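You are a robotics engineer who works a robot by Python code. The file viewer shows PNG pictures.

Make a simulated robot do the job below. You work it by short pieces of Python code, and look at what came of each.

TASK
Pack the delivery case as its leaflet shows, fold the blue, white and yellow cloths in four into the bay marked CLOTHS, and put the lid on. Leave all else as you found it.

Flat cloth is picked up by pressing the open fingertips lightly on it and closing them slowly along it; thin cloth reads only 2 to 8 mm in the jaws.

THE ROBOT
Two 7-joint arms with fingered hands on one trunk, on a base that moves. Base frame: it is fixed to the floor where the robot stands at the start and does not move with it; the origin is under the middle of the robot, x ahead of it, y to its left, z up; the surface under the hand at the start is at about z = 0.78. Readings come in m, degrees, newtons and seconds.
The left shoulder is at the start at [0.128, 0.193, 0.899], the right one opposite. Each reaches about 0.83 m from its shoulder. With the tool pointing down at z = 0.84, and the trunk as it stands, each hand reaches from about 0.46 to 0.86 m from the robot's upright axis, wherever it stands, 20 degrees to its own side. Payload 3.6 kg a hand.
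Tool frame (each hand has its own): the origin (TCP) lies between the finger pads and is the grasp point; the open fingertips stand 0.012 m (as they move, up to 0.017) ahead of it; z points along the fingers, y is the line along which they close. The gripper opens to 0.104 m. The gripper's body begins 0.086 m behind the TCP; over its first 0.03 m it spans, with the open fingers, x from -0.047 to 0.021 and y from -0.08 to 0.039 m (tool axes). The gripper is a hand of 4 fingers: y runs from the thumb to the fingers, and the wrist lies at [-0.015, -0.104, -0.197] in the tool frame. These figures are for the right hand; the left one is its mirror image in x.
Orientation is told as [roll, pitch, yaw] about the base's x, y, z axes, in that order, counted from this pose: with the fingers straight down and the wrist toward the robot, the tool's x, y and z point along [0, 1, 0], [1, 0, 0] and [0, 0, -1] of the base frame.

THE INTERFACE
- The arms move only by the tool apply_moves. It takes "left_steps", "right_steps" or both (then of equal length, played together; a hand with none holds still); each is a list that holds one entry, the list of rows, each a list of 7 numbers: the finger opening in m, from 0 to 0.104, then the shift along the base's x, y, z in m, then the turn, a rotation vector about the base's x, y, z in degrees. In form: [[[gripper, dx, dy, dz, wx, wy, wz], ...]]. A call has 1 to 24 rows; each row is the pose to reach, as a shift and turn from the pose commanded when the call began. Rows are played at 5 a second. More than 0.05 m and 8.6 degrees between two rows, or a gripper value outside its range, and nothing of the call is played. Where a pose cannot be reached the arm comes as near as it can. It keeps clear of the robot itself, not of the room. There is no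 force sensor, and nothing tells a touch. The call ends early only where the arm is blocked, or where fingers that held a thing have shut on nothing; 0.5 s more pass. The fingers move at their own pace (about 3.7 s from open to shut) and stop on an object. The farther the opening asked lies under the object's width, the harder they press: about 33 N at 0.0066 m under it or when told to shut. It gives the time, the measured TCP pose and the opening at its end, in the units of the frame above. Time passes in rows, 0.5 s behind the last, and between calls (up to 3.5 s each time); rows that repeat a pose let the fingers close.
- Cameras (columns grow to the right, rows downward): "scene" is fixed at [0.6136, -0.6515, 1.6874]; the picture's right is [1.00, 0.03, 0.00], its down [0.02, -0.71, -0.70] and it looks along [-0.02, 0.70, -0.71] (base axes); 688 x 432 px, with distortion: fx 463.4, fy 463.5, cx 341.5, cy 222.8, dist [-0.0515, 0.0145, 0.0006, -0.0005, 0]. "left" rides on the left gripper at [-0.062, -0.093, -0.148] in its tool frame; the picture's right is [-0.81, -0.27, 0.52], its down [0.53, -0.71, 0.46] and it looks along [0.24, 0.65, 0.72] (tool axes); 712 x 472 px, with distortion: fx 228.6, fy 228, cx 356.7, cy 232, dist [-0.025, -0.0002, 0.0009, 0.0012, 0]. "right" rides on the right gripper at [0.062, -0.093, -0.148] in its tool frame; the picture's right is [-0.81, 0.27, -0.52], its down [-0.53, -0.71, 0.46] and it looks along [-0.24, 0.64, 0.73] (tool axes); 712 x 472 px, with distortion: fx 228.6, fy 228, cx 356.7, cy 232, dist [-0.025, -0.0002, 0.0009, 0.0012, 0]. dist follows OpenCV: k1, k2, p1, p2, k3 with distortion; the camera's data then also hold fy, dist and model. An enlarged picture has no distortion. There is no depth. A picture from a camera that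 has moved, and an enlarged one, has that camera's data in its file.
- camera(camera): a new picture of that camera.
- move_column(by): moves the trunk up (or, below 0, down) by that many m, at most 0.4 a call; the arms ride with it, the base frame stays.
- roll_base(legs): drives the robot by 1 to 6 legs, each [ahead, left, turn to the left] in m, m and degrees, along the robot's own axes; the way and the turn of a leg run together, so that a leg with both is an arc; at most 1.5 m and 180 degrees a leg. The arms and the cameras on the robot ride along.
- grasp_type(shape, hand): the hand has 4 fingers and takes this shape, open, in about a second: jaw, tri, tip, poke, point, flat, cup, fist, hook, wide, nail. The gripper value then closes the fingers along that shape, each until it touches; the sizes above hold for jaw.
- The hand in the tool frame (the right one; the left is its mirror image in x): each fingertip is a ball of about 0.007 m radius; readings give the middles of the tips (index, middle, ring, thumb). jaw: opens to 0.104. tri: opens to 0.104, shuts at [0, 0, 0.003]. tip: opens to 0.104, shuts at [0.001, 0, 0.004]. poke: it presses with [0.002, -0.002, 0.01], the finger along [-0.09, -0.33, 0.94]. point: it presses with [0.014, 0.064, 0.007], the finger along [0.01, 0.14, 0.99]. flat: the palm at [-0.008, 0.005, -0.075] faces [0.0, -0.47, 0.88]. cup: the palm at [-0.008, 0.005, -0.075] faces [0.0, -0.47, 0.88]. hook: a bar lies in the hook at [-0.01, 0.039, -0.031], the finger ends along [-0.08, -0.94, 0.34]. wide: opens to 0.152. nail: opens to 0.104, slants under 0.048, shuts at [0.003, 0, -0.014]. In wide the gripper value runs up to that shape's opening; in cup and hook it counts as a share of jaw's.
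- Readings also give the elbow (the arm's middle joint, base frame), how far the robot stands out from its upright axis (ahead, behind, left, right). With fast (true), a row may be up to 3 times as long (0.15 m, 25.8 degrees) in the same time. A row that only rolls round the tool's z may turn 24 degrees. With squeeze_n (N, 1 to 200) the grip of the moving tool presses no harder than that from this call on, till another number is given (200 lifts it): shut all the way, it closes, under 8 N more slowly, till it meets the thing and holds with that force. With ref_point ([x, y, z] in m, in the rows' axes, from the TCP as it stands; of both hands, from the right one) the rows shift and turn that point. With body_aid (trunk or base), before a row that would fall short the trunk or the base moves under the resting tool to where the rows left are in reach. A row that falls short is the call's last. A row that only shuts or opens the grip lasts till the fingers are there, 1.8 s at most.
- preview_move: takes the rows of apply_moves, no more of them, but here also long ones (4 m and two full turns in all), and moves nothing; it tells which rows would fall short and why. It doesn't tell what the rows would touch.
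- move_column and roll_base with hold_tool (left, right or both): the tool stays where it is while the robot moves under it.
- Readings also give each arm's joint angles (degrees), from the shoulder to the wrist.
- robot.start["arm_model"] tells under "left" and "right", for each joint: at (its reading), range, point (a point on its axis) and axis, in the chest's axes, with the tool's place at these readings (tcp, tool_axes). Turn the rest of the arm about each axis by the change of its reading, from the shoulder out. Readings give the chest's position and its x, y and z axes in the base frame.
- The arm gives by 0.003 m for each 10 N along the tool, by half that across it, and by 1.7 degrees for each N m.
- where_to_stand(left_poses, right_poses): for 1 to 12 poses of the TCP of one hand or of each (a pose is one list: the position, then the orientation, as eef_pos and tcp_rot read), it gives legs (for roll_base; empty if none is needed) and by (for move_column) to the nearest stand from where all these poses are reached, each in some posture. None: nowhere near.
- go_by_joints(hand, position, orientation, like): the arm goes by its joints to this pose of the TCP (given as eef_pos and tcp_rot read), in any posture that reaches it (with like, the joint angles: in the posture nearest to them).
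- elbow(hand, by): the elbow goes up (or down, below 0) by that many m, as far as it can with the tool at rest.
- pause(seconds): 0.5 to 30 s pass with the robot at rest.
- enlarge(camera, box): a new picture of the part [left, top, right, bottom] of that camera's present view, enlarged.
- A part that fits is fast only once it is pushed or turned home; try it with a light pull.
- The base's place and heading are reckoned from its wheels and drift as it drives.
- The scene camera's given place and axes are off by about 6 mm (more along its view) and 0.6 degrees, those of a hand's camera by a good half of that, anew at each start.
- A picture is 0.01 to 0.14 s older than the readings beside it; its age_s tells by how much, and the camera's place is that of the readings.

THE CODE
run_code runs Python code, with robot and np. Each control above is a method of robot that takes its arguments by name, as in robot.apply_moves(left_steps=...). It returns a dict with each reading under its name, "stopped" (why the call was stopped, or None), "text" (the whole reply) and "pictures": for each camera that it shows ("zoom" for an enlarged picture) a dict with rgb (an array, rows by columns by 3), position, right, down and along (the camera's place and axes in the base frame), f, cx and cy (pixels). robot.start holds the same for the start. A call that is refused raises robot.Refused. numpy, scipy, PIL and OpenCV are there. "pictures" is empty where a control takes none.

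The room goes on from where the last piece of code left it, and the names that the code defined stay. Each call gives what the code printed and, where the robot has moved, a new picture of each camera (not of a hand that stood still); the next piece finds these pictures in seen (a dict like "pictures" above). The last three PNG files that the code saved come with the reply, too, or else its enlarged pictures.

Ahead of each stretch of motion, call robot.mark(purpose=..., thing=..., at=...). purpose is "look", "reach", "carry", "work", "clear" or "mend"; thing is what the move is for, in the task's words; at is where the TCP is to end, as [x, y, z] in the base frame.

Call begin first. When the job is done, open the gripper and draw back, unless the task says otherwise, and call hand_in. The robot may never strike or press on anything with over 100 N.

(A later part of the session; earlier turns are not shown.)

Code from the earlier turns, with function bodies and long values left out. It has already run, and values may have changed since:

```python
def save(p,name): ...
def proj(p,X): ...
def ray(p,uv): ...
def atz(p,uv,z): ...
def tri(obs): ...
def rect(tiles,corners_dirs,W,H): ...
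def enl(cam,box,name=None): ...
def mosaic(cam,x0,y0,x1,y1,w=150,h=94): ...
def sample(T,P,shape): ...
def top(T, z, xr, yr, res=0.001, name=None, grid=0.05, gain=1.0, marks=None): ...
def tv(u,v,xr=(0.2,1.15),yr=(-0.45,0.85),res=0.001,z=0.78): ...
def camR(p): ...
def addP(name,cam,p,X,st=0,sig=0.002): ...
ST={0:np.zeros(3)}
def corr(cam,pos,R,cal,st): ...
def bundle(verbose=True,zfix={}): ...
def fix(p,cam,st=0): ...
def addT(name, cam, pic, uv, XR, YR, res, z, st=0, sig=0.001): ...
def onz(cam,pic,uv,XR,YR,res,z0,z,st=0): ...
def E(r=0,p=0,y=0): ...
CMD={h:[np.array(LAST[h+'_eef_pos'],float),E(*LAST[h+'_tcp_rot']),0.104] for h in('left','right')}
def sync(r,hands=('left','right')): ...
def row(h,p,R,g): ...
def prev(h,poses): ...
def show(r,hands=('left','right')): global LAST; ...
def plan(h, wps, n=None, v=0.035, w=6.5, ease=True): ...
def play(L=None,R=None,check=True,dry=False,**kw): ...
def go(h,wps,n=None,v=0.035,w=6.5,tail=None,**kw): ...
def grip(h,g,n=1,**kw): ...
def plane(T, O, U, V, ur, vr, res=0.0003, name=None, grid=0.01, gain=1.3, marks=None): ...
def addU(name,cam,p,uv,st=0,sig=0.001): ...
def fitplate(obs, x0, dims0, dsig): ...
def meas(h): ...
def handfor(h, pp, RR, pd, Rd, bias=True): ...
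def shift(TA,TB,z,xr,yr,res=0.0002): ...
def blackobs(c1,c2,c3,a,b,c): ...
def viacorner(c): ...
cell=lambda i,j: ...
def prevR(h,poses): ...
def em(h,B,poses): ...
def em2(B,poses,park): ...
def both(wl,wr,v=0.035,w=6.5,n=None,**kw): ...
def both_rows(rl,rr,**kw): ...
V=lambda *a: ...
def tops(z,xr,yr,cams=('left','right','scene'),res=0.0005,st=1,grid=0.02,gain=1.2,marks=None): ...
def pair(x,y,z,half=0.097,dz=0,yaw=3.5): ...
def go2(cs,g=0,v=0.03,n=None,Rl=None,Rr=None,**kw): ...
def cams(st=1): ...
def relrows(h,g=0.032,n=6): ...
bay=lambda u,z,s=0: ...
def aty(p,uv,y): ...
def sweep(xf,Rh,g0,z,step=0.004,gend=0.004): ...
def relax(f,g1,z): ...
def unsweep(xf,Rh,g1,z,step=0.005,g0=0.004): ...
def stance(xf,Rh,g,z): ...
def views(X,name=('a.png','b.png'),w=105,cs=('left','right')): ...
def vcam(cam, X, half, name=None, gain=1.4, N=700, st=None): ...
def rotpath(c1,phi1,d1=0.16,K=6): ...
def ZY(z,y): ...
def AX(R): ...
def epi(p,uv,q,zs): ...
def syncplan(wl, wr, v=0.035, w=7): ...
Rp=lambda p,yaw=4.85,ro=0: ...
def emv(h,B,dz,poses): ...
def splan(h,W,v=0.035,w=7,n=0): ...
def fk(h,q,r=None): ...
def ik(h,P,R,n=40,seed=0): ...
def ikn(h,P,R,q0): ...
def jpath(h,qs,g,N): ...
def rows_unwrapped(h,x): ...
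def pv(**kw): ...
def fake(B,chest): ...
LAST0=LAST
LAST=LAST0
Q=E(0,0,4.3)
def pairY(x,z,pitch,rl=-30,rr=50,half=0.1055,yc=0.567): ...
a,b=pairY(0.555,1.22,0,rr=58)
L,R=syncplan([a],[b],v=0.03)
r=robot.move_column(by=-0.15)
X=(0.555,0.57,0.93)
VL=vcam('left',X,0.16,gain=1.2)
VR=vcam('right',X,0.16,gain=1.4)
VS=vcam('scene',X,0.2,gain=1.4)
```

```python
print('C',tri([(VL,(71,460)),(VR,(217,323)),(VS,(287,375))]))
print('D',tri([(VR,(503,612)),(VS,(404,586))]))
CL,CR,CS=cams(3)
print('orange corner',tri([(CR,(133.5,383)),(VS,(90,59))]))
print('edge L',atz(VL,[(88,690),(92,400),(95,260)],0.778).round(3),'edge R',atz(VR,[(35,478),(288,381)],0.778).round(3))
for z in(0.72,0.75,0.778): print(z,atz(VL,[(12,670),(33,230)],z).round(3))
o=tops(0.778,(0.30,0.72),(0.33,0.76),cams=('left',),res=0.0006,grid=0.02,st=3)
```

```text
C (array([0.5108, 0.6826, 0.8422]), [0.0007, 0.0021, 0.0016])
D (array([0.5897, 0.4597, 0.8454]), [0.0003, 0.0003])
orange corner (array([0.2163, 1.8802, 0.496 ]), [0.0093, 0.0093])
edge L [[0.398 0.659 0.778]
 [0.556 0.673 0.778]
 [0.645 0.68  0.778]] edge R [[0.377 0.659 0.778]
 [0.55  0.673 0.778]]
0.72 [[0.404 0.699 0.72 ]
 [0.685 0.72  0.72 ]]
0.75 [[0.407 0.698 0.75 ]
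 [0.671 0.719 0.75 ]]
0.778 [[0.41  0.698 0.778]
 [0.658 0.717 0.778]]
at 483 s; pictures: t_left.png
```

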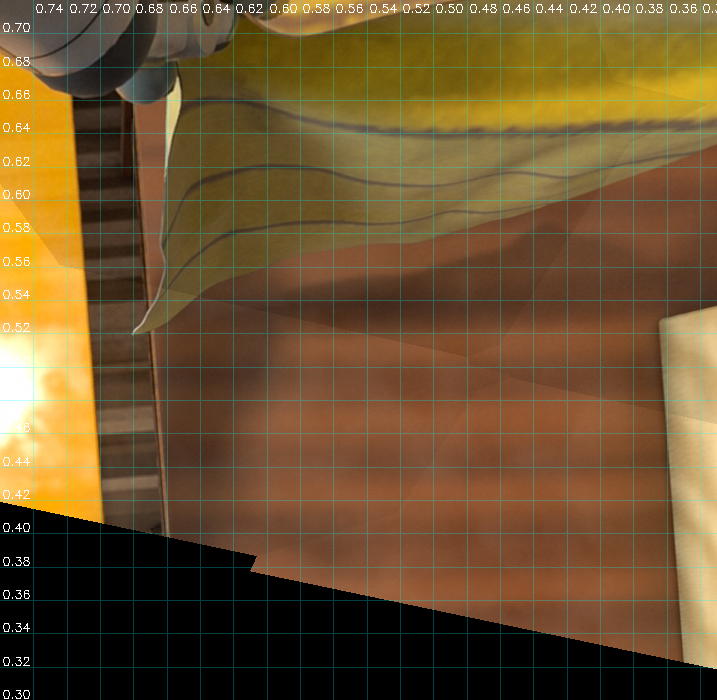

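```python
def two(pts,**kw):
    P=[pairY(*p,**kw) if len(p)==3 else pairY(*p[:3],rl=p[3],rr=p[4],**kw) for p in pts];return [p[0] for p in P],[p[1] for p in P]
wl,wr=two([(0.45,1.045,0,-30,56),(0.42,1.012,0,-30,55),(0.46,0.99,4,-30,54),(0.52,0.982,8,-30,52),(0.566,0.948,10,-30,50),(0.592,0.892,8,-28,46)],yc=0.571,half=0.106)
L,R=syncplan(wl,wr,v=0.022)
print(len(L),pv(left=L,right=R))
robot.mark(purpose='work',thing='yellow cloth',at=list(map(float,wl[-1][0])))
play(L=L,R=R)
o=tops(0.781,(0.38,0.66),(0.41,0.74),cams=('left','right'),res=0.0005,grid=0.02,st=3)
```

```text
22 every row is in reach
t 487.5 stopped: None base [-0.0511, 0.3961, -0.3] chest [0.0134, 0.3958, 1.1152]
  left [0.5845, 0.6833, 0.8899] [-28.2, 8.0, 4.3] w 0.0 q [85.0, 49.1, -33.1, 77.1, 73.5, -72.3, 27.0] el [0.219, 0.813, 0.993]
  right [0.6002, 0.4725, 0.8909] [45.9, 8.0, 4.4] w 0.0 q [110.3, 22.4, -83.9, 74.0, 80.7, -37.6, 64.6] el [0.322, 0.109, 1.045]
  err left [ 0.4 -0.3 -2.1] [-0.2 -0.   0. ]
  err right [ 0.3  0.3 -1.1] [-0.1 -0.   0.1]
at 488 s; pictures: scene, right, left, t_left.png, t_right.png
```

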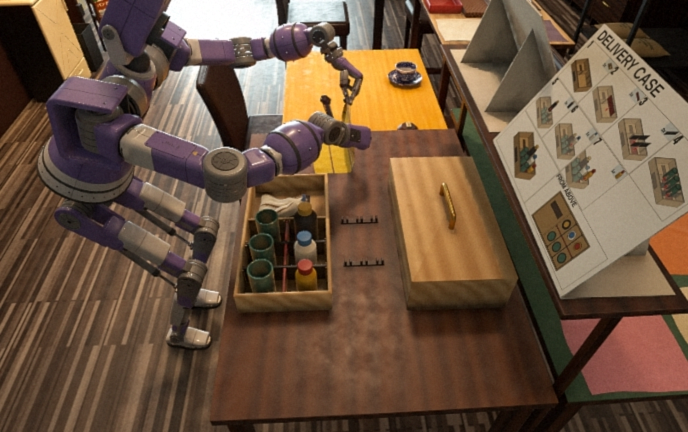

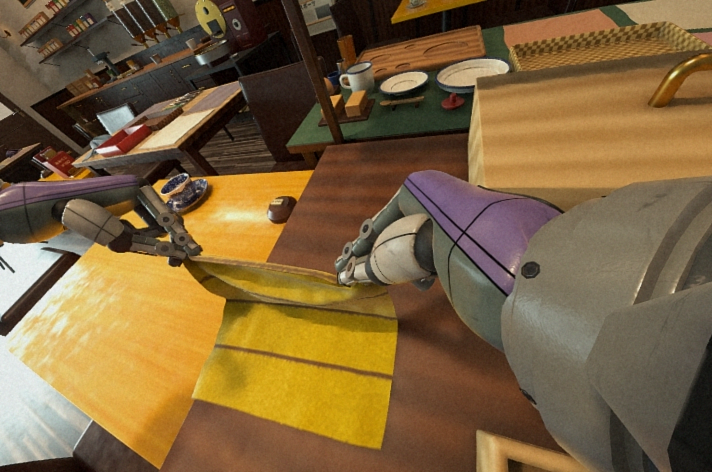

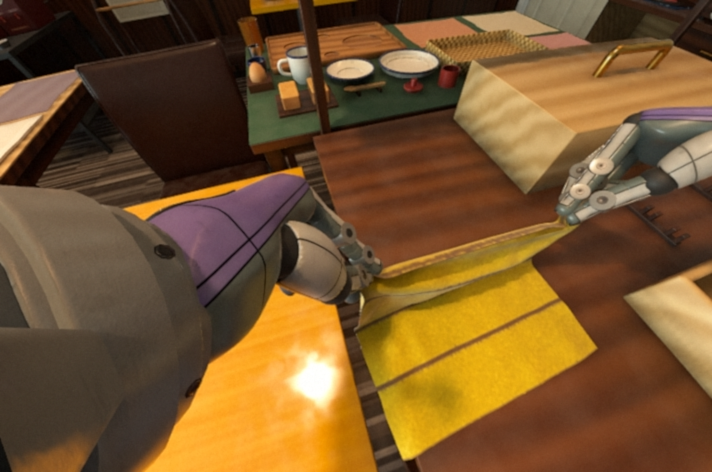

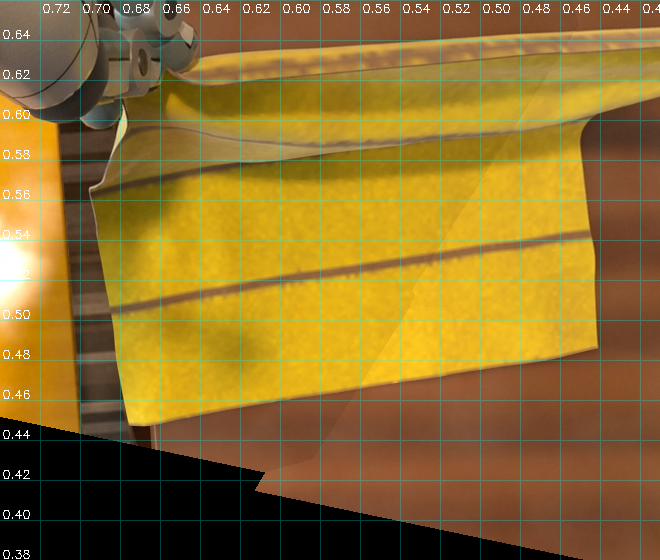

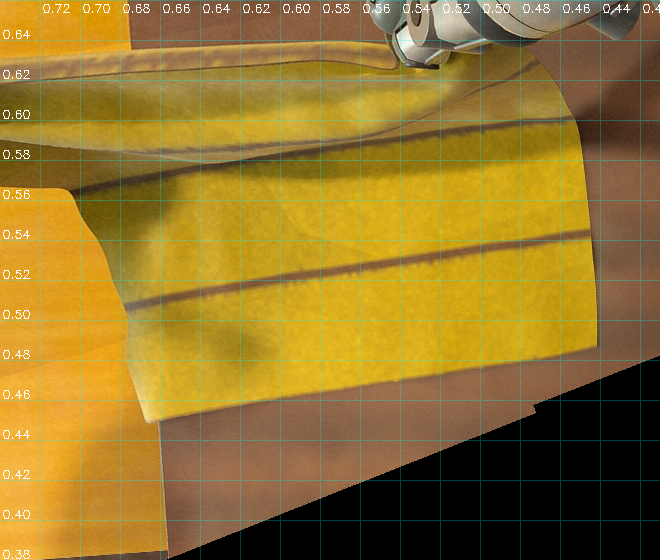

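```python
def ori(yaw,pitch,roll): return E(0,0,yaw)*E(0,pitch,0)*E(roll,0,0)
wl=[(V(0.555,0.679,0.885),ori(6,-4,-27),0),(V(0.50,0.671,0.855),ori(8,-18,-25),0),(V(0.466,0.666,0.808),ori(9,-28,-22),0)]
wr=[(V(0.58,0.470,0.885),ori(6,-2,42),0),(V(0.533,0.464,0.856),ori(8,-12,35),0),(V(0.501,0.459,0.811),ori(9,-18,29),0)]
L,R=syncplan(wl,wr,v=0.018)
print(len(L),pv(left=L,right=R))
robot.mark(purpose='work',thing='yellow cloth',at=list(map(float,wl[-1][0])))
play(L=L,R=R)
VL=vcam('left',(0.50,0.62,0.79),0.11,gain=1.2);VR=vcam('right',(0.52,0.52,0.79),0.11,gain=1.2)
```

```text
12 every row is in reach
t 490.8 stopped: None base [-0.0511, 0.3961, -0.3] chest [0.0132, 0.3957, 1.1149]
  left [0.466, 0.6657, 0.8064] [-22.2, -27.9, 9.4] w 0.0 q [18.1, 57.3, -5.9, 122.4, 10.8, -29.8, 66.1] el [0.018, 0.849, 0.931]
  right [0.5011, 0.4592, 0.8102] [29.2, -17.9, 8.9] w 0.0 q [91.6, 32.6, -84.7, 108.0, 10.3, -45.3, 94.9] el [0.269, 0.058, 0.964]
  err left [ 0.  -0.3 -1.6] [-0.2  0.1  0.3]
  err right [ 0.1  0.2 -0.8] [ 0.2  0.1 -0. ]
at 492 s; pictures: scene, right, left, v_left.png, v_right.png
```

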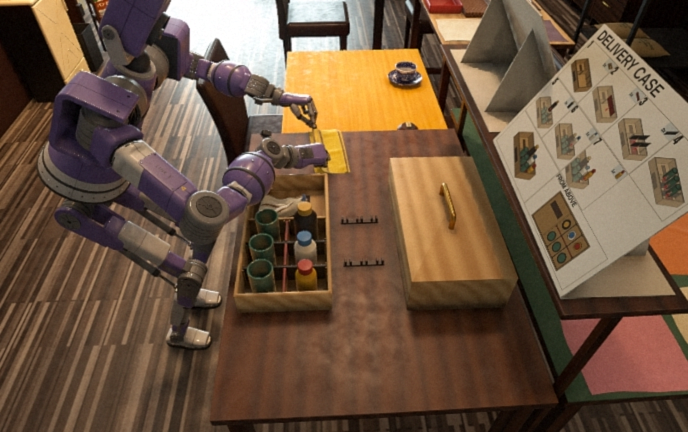

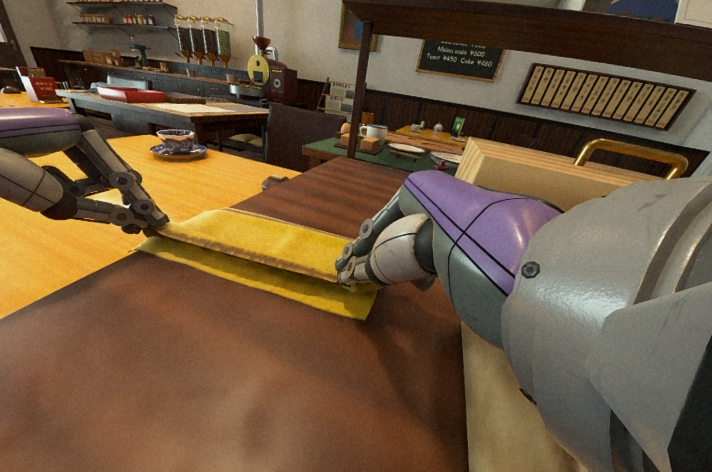

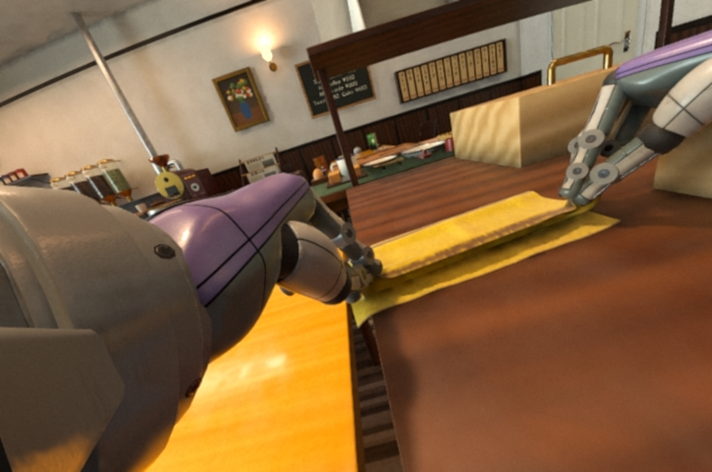

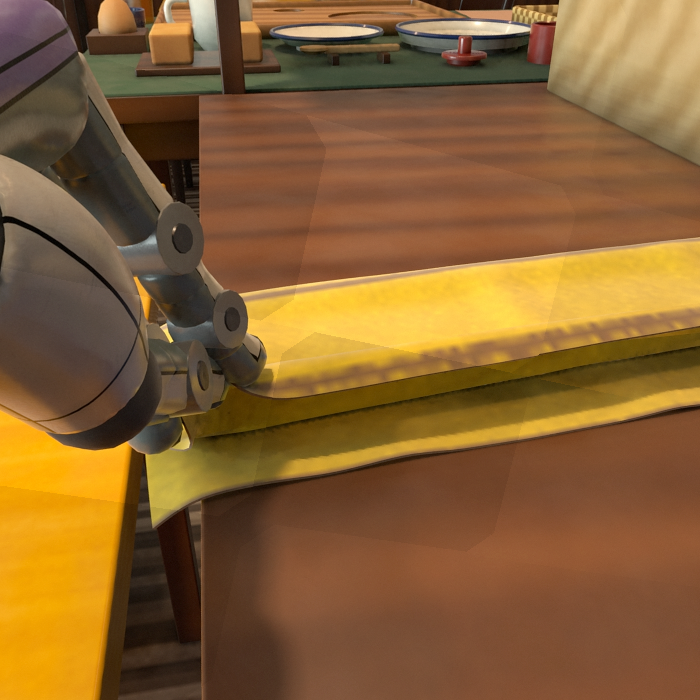

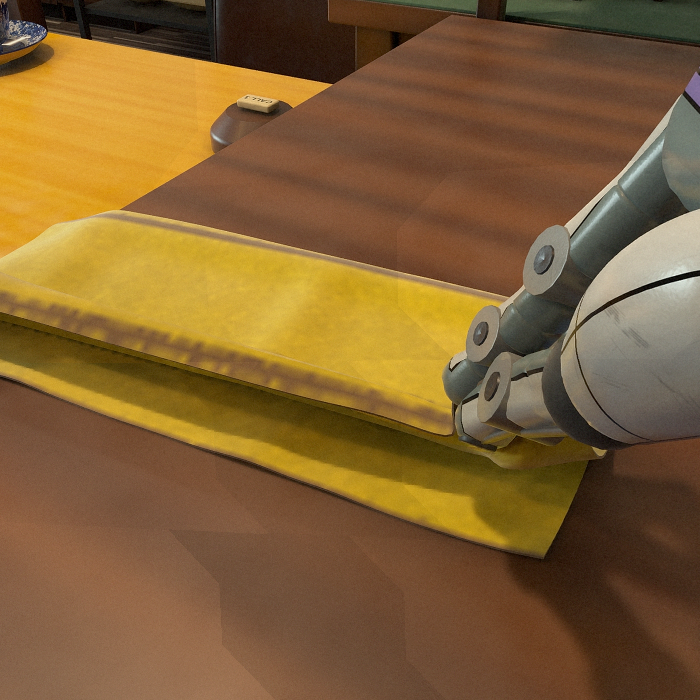

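```python
robot.mark(purpose='clear',thing='yellow cloth',at=[0.49,0.69,0.89])
pl,Rl=CMD['left'][:2];pr,Rr=CMD['right'][:2]
play(L=[(pl,Rl,0.018)],R=[(pr,Rr,0.018)],check=False)
wl=[(pl+V(-0.022,0.008,0.012),ori(8,-22,-20),0.018),(V(0.45,0.685,0.865),ori(-10,-5,-10),0.03),(V(0.495,0.69,0.89),ori(-45,0,-3),0.04)]
wr=[(pr+V(-0.02,-0.004,0.012),ori(9,-14,27),0.018),(V(0.48,0.45,0.885),ori(6,-5,22),0.03),(V(0.49,0.43,0.96),ori(4,0,20),0.04)]
L,R=syncplan(wl,wr,v=0.022)
print(len(L),pv(left=L,right=R))
play(L=L,R=R)
o=tops(0.783,(0.40,0.66),(0.41,0.74),cams=('left','right'),res=0.0005,grid=0.02,st=3)
z=enl('scene',(170,20,300,200),'a.png')
```

```text
t 493.4 stopped: None base [-0.0511, 0.3961, -0.3] chest [0.0133, 0.3957, 1.1149]
  left [0.4661, 0.665, 0.8062] [-22.1, -27.8, 9.4] w 0.0179 q [18.3, 57.2, -6.0, 122.5, 10.8, -30.1, 66.1] el [0.019, 0.849, 0.931]
  right [0.501, 0.4591, 0.8103] [29.2, -17.9, 9.0] w 0.0187 q [91.6, 32.6, -84.7, 108.0, 10.3, -45.3, 94.8] el [0.269, 0.058, 0.964]
  err left [ 0.1 -1.  -1.8] [-0.1  0.2  0.4]
  err right [ 0.   0.1 -0.7] [0.2 0.1 0.1]
13 every row is in reach
t 496.4 stopped: None base [-0.0511, 0.3961, -0.3] chest [0.0134, 0.3956, 1.1149]
  left [0.4951, 0.6885, 0.8884] [-3.4, 0.1, -44.7] w 0.0378 q [76.6, 58.8, -29.0, 94.0, 86.1, -77.1, -22.9] el [0.172, 0.8469, 0.998]
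  right [0.4898, 0.4301, 0.9592] [20.2, -0.1, 4.2] w 0.0382 q [117.9, 30.7, -78.2, 110.9, 57.4, -73.7, 83.9] el [0.311, 0.067, 1.088]
  err left [ 0.1 -1.5 -1.6] [-0.2  0.4  0.3]
  err right [-0.2  0.1 -0.8] [ 0.2 -0.1  0.2]
at 496 s; pictures: scene, right, left, t_left.png, t_right.png, a.png
```

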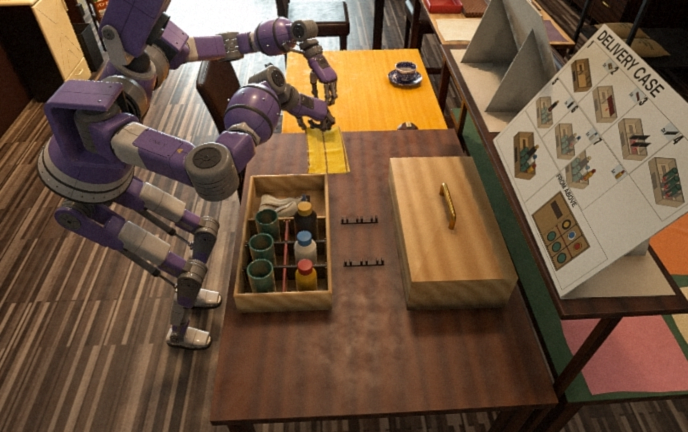

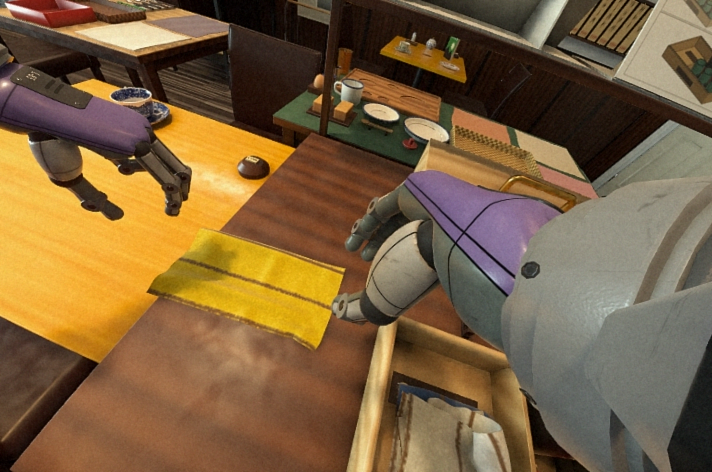

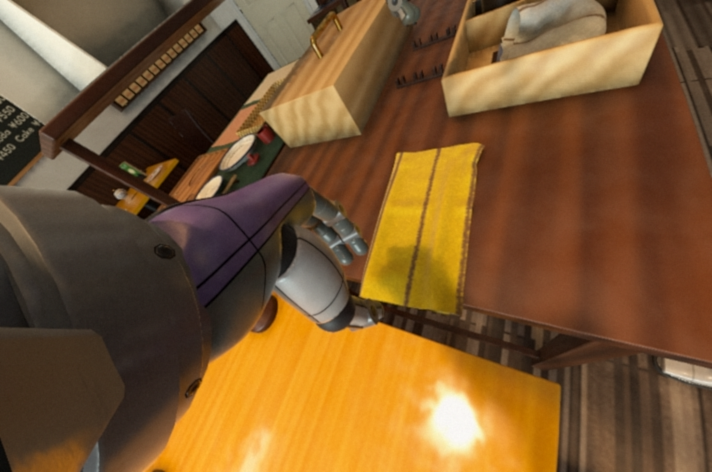

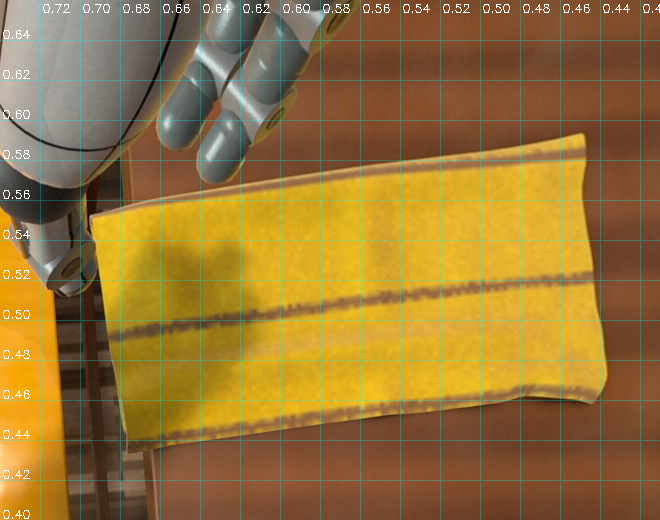

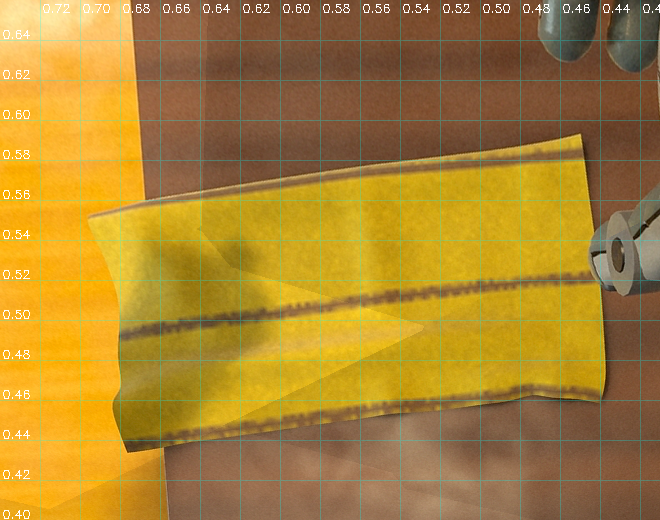

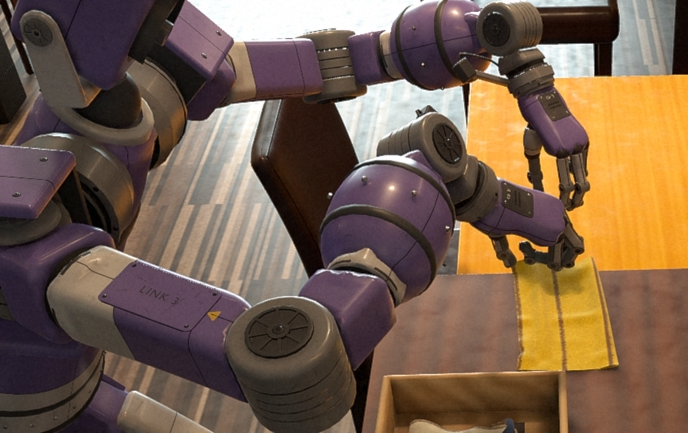

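```python
d_=V(np.cos(np.radians(-81)),np.sin(np.radians(-81)),0);E0=V(0.497,0.668,0.778)
def FT(F,T,g=None):
    F=np.array(F);T=np.array(T);v=T-F;pit=np.degrees(np.arctan2(v[1],v[0]));Rh=E(0,0,-81)*E(0,pit,0)
    m=(F+T)/2;p=E0-d_*m[0]+V(0,0,m[1])-0.0035*AX(Rh)[2]
    return (p,Rh,float(max(np.linalg.norm(v)-0.014,0)) if g is None else g)
F0=(-0.023,0.0125)
K=[FT((-0.02,0.045),(0.036,0.001)),FT(F0,(0.033,-0.031))]
x=splan('left',K,0.025,7);print(pv(left=x))
robot.mark(purpose='reach',thing='yellow cloth',at=list(map(float,K[1][0])))
if 'every row' in pv(left=x):
    r=robot.grasp_type(shape='tip',hand='left');show(r,['left']);print(r['left_fingertips'])
    play(L=x,check=False)
    print(LAST['left_fingertips'])
    VL=vcam('left',(0.495,0.68,0.78),0.06,gain=1.2);VR=vcam('right',(0.495,0.68,0.78),0.07,gain=1.3)
```

```text
every row is in reach
t 497.3 stopped: None base [-0.0511, 0.3961, -0.3] chest [0.0133, 0.3957, 1.1149]
  left [0.495, 0.6886, 0.8885] [-3.3, 0.1, -44.6] w 0.0909 q [76.6, 58.9, -29.0, 94.2, 86.0, -77.0, -22.7] el [0.171, 0.847, 0.998]
[[-0.0006, 0.0583, 0.0021], [0.0093, -0.0044, -0.045], [0.0251, -0.0074, -0.055], [-0.0002, -0.0594, 0.0002]]
t 500.7 stopped: None base [-0.0511, 0.3961, -0.3] chest [0.0133, 0.3957, 1.1149]
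  left [0.4961, 0.6746, 0.7703] [0.0, -37.9, -81.0] w 0.0581 q [73.8, 37.5, -18.7, 38.2, 114.3, -96.7, -102.1] el [0.22, 0.77, 0.933]
  err left [ 0.2 -0.5 -1.2] [-0.1 -0.  -0. ]
[[-0.0001, 0.0352, 0.0038], [0.01, -0.0038, -0.0469], [0.0245, -0.0069, -0.0553], [-0.0001, -0.0352, 0.0029]]
at 501 s; pictures: scene, left, v_left.png, v_right.png
```

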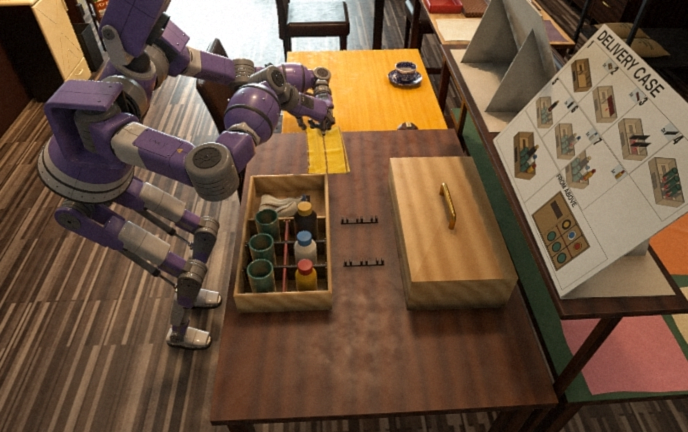

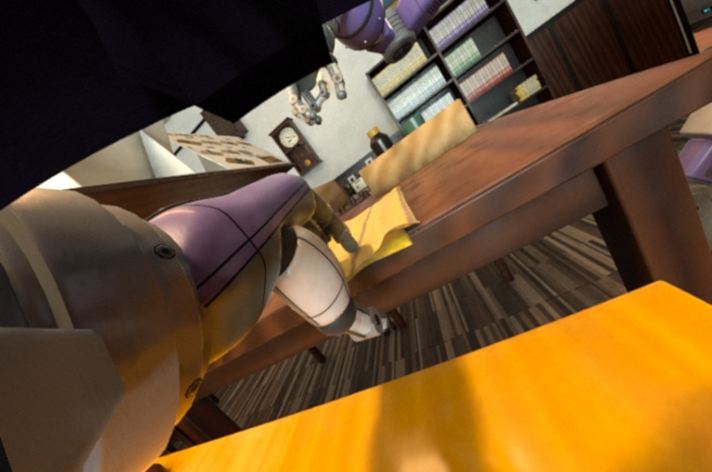

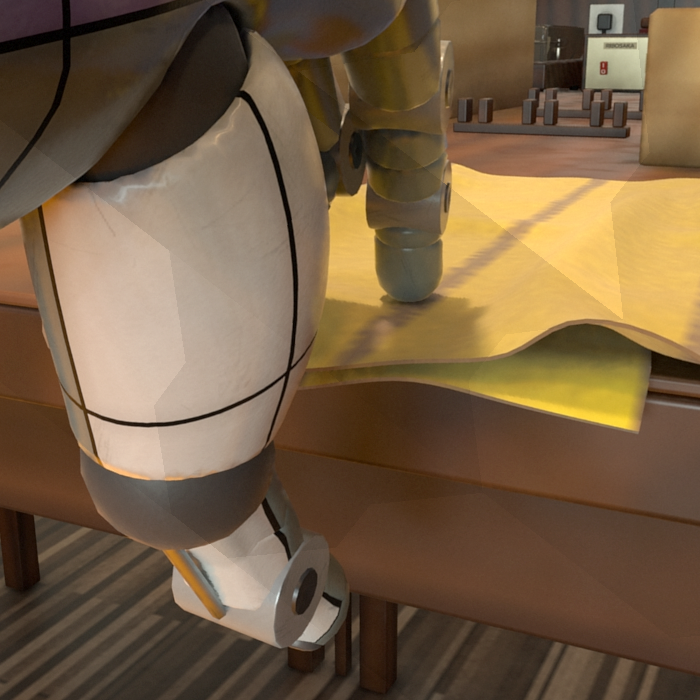

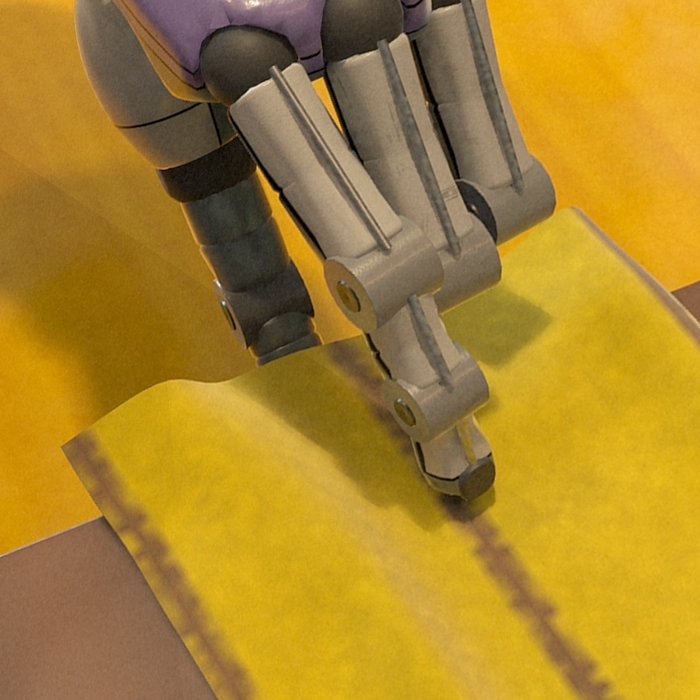

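```python
F0=(-0.023,0.0125)
Ts=[(0.027,-0.026),(0.021,-0.021),(0.0155,-0.0165),(0.0125,-0.0125),(0.012,-0.008),(0.012,-0.003),(0.0115,0.0015),(0.0105,0.006),(0.008,0.0105),(0.003,0.0125)]
rows=[FT(F0,T) for T in Ts]+[FT(F0,(-0.006,0.013),0),FT(F0,(-0.008,0.0135),0),FT(F0,(-0.008,0.0135),0)]
print([round(r_[2],4) for r_ in rows],[round(np.degrees((b[1]*a[1].inv()).magnitude()),1) for a,b in zip([CMD['left']]+rows,rows)])
robot.mark(purpose='reach',thing='yellow cloth',at=list(map(float,rows[-1][0])))
play(L=rows,squeeze_n=15)
print(LAST['left_fingertips'])
VL=vcam('left',(0.497,0.655,0.795),0.06,gain=1.2);VR=vcam('right',(0.497,0.655,0.795),0.07,gain=1.3)
```

```text
[0.0491, 0.0413, 0.0342, 0.0294, 0.0266, 0.0243, 0.0222, 0.0201, 0.0171, 0.012, 0, 0, 0] [np.float64(0.2), np.float64(0.3), np.float64(0.3), np.float64(1.8), np.float64(4.8), np.float64(6.5), np.float64(6.2), np.float64(6.7), np.float64(7.3), np.float64(3.7), np.float64(1.7), np.float64(2.1), np.float64(0.0)]
t 503.8 stopped: None base [-0.0511, 0.3961, -0.3] chest [0.0133, 0.3957, 1.115]
  left [0.4999, 0.6522, 0.7928] [0.2, 3.8, -80.5] w 0.0074 q [78.7, 45.2, -36.4, 77.5, 86.7, -85.4, -63.7] el [0.216, 0.797, 0.961]
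  err left [ 0.4 -0.3 -1.7] [ 0.  -0.2  0.5]
[[-0.0024, 0.003, 0.0019], [0.0099, -0.0017, -0.0577], [0.0247, -0.0046, -0.0665], [0.0052, -0.0055, 0.0004]]
at 504 s; pictures: scene, left, v_left.png, v_right.png
```

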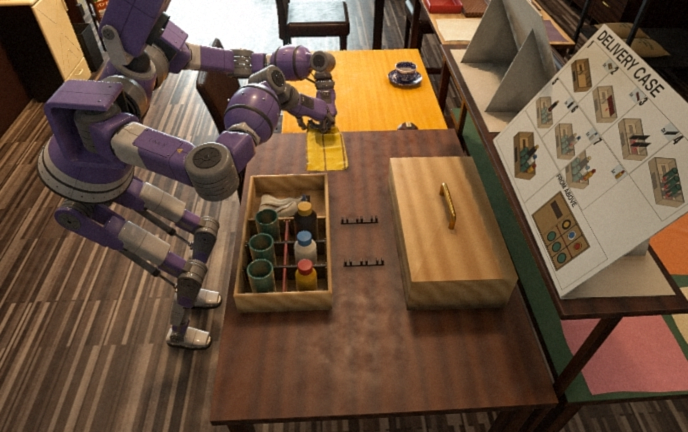

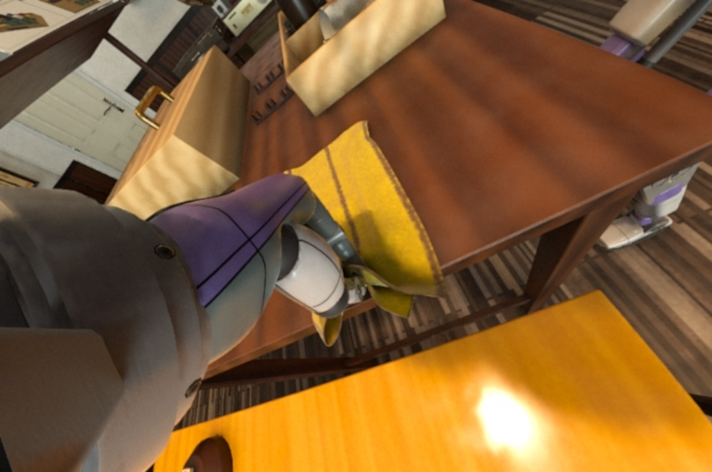

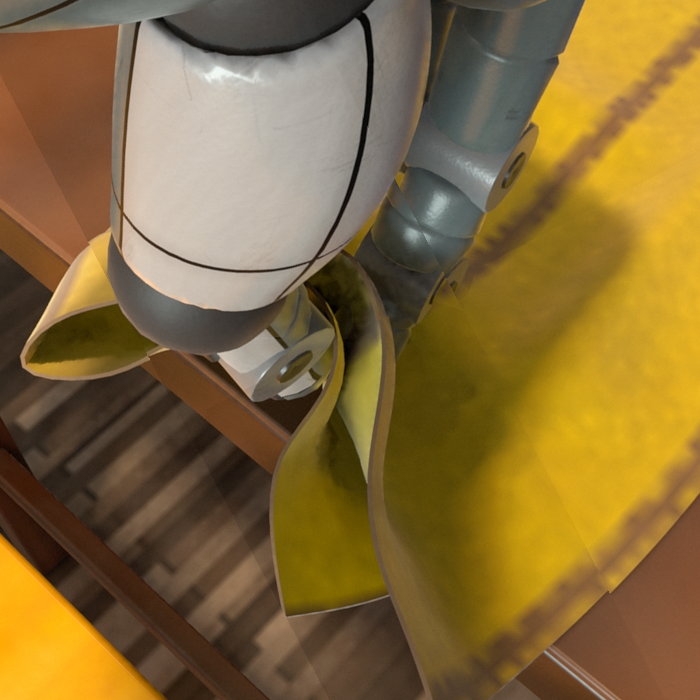

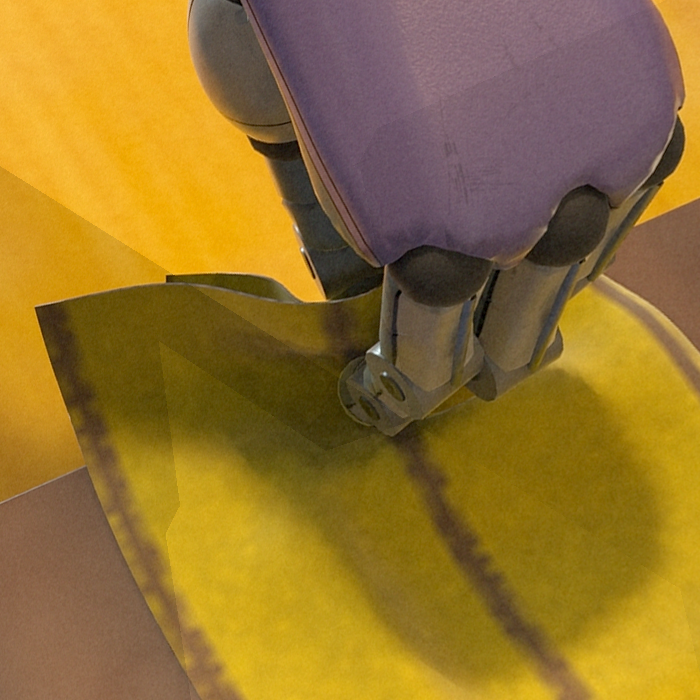

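```python
wl=[(V(0.503,0.625,0.875),ori(-80,0,0),0),(V(0.505,0.54,0.995),ori(-65,0,0),0),(V(0.47,0.43,1.08),ori(-35,0,0),0),(V(0.40,0.275,1.09),ori(3,0,0),0)]
wr=[(V(0.485,0.33,1.03),ori(3,0,22),0.04),(V(0.48,0.20,1.09),ori(2,0,26),0.04),(V(0.47,0.08,1.10),ori(0,0,30),0.04),(V(0.47,0.0,1.10),ori(0,0,35),0.04)]
L,R=syncplan(wl,wr,v=0.035)
t=pv(left=L,right=R);print(len(L),t)
if 'every row' in t:
    robot.mark(purpose='carry',thing='yellow cloth',at=[0.40,0.275,1.09])
    play(L=L,R=R,check=False)
    robot.camera(camera='scene')
    X=(0.41,0.275,0.97)
    VL=vcam('left',X,0.10,gain=1.2);VR=vcam('right',X,0.14,gain=1.4);VS=vcam('scene',X,0.14,gain=1.4)
```

```text
22 every row is in reach
t 509.1 stopped: None base [-0.0511, 0.3961, -0.3] chest [0.0132, 0.3956, 1.1155]
  left [0.4004, 0.2747, 1.0884] [0.0, -0.1, 3.2] w 0.0 q [147.1, 2.0, -80.4, 97.0, 78.8, -102.5, 95.8] el [0.313, 0.569, 1.24]
  right [0.4702, -0.0001, 1.0994] [35.2, 0.0, 0.1] w 0.0382 q [119.7, 79.1, -58.2, 81.3, 112.6, -77.4, 16.6] el [0.112, -0.0989, 1.116]
  err left [ 0.4 -0.3 -1.6] [ 0.  -0.1  0.2]
  err right [ 0.2 -0.1 -0.6] [0.2 0.  0.1]
at 511 s; pictures: scene, right, left, v_left.png, v_right.png, v_scene.png
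```

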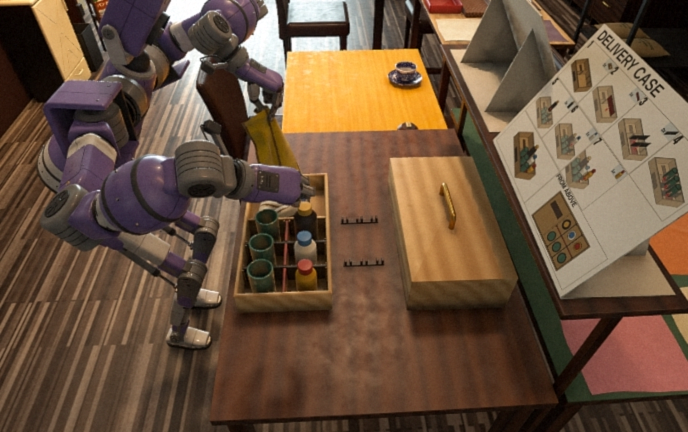

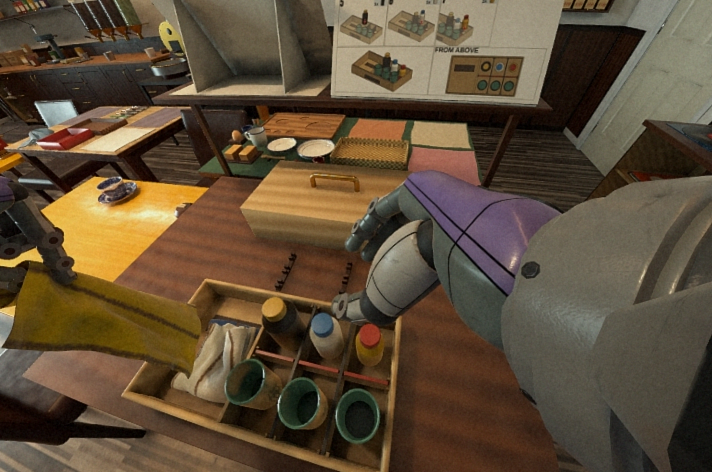

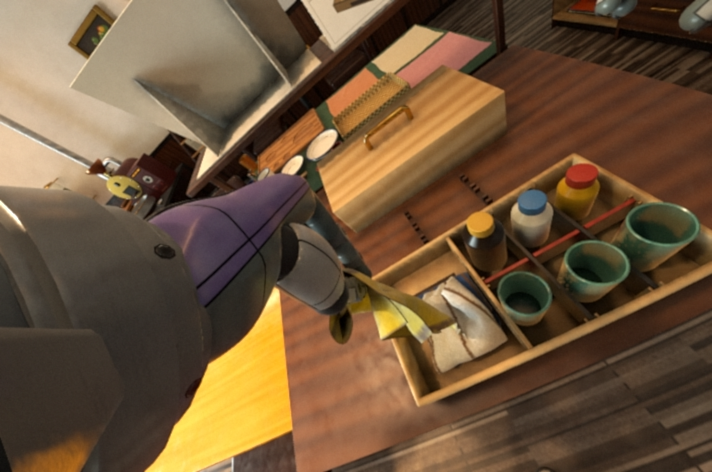

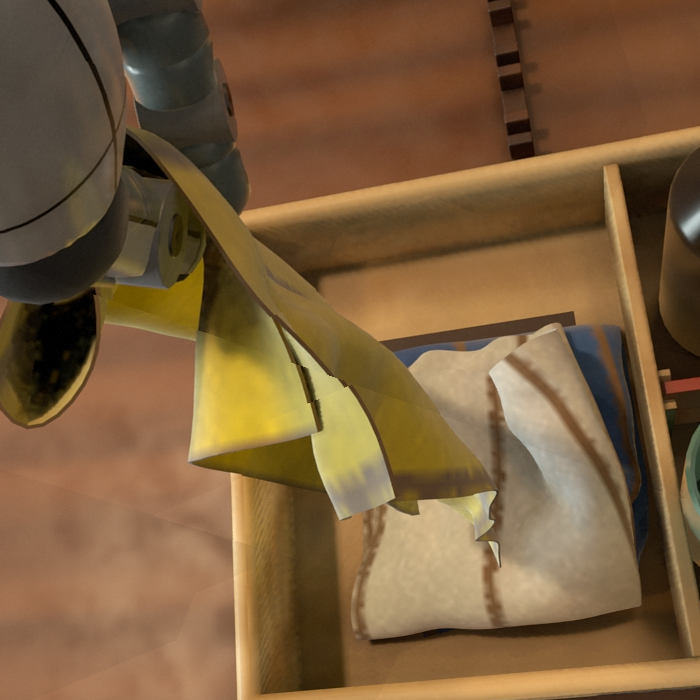

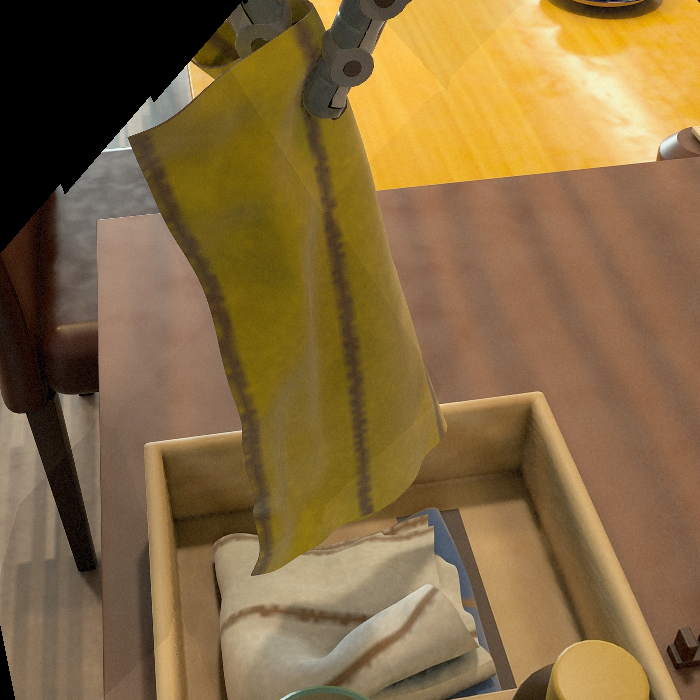

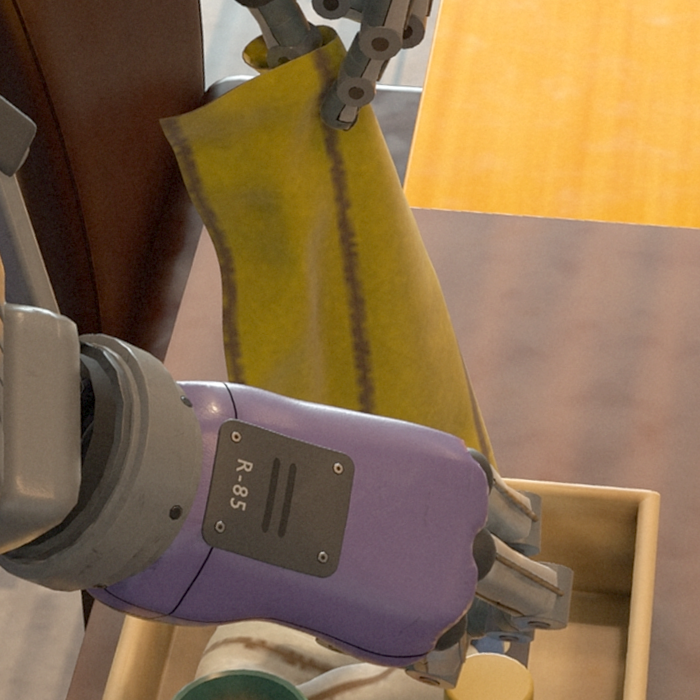

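```python
X=(0.42,0.275,0.89)
VL=vcam('left',X,0.09,gain=1.2);VR=vcam('right',X,0.09,gain=1.4)
print(LAST['left_fingertips'])
```

```text
[[-0.0028, 0.001, 0.0033], [0.0099, -0.0017, -0.0577], [0.0247, -0.0046, -0.0665], [0.0072, -0.0067, 0.0011]]
at 511 s; pictures: v_left.png, v_right.png
```

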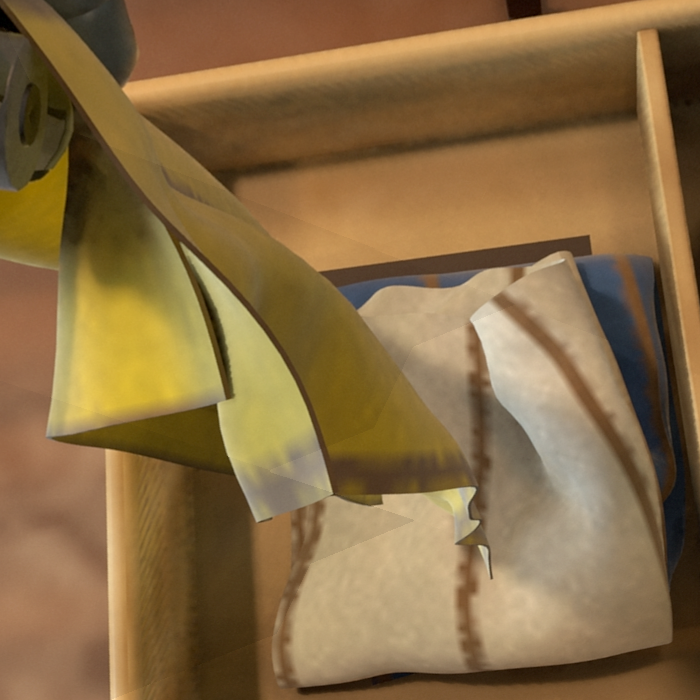

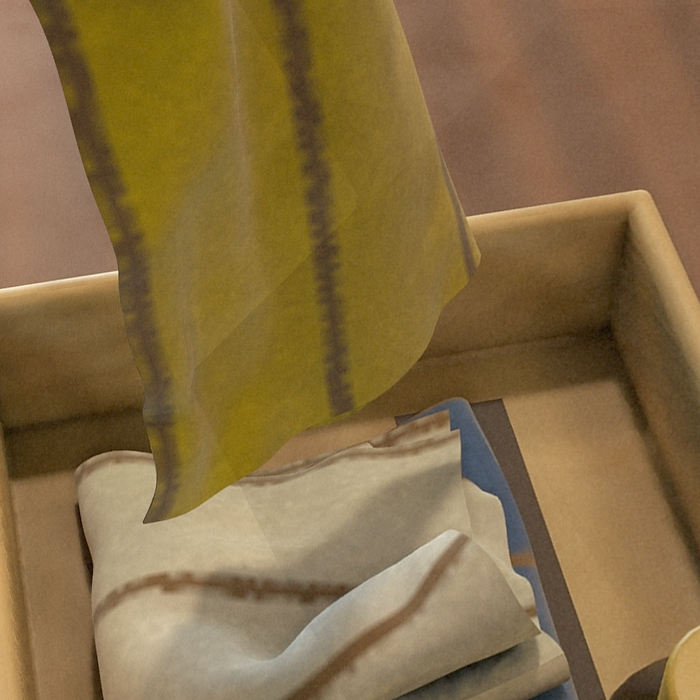

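```python
c_,e=tri([(VL,(492,578)),(VR,(144,523))]);print(c_,e)
for z in(c_[2],c_[2]+0.01,c_[2]+0.02): print(z,atz(VR,[(345,412),(479,265)],z).round(3))
for yw in(25,35,45):
    print(yw,pv(left=splan('left',[(V(0.40,0.275,1.09),ori(yw,0,0),0),(V(0.37,0.27,1.03),ori(yw,0,0),0),(V(0.43,0.27,0.98),ori(yw,5,0),0),(V(0.48,0.275,0.92),ori(yw,5,0),0),(V(0.39,0.27,0.84),ori(yw,-20,0),0)]))[:200])
```

```text
[0.3631 0.2417 0.8708] [0.0, 0.0]
0.8708 [[0.418 0.27  0.871]
 [0.463 0.317 0.871]]
0.8808 [[0.417 0.262 0.881]
 [0.461 0.308 0.881]]
0.8908 [[0.416 0.254 0.891]
 [0.458 0.299 0.891]]
25 every row is in reach
35 every row is in reach
45 left hand would fall short: row 20, 21 (row 20: the arm would meet the robot's body; short by 0.003 m and 1.0 degrees; no clear posture reaches the last pose from here; it does with the base -0.1 m ah
at 511 s; pictures: scene
```

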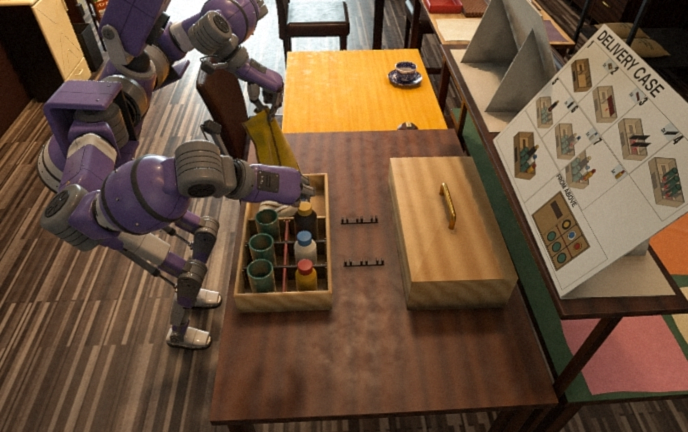

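```python
wl=[(V(0.41,0.235,1.07),ori(-22,0,0),0),(V(0.41,0.222,1.04),ori(-24,0,0),0),(V(0.408,0.25,1.012),ori(-24,0,-4),0),(V(0.405,0.29,0.982),ori(-24,0,-8),0),(V(0.402,0.325,0.945),ori(-24,0,-8),0),(V(0.40,0.337,0.92),ori(-24,0,-4),0)]
x=splan('left',wl,0.017,5);t=pv(left=x);print(len(x),t)
if 'every row' in t:
    robot.mark(purpose='work',thing='yellow cloth',at=[0.40,0.337,0.92])
    play(L=x,check=False)
    X=(0.415,0.275,0.84)
    VL=vcam('left',X,0.10,gain=1.2);VR=vcam('right',X,0.11,gain=1.4)
```

```text
22 every row is in reach
t 516.0 stopped: None base [-0.0511, 0.3961, -0.3] chest [0.0134, 0.3957, 1.1146]
  left [0.4004, 0.3356, 0.9182] [-3.8, 0.0, -23.7] w 0.0 q [124.3, 25.1, -89.8, 122.6, 56.6, -77.5, 79.4] el [0.327, 0.693, 1.113]
  err left [ 0.4 -1.4 -1.8] [ 0.2 -0.1  0.3]
at 516 s; pictures: scene, left, v_left.png, v_right.png
```

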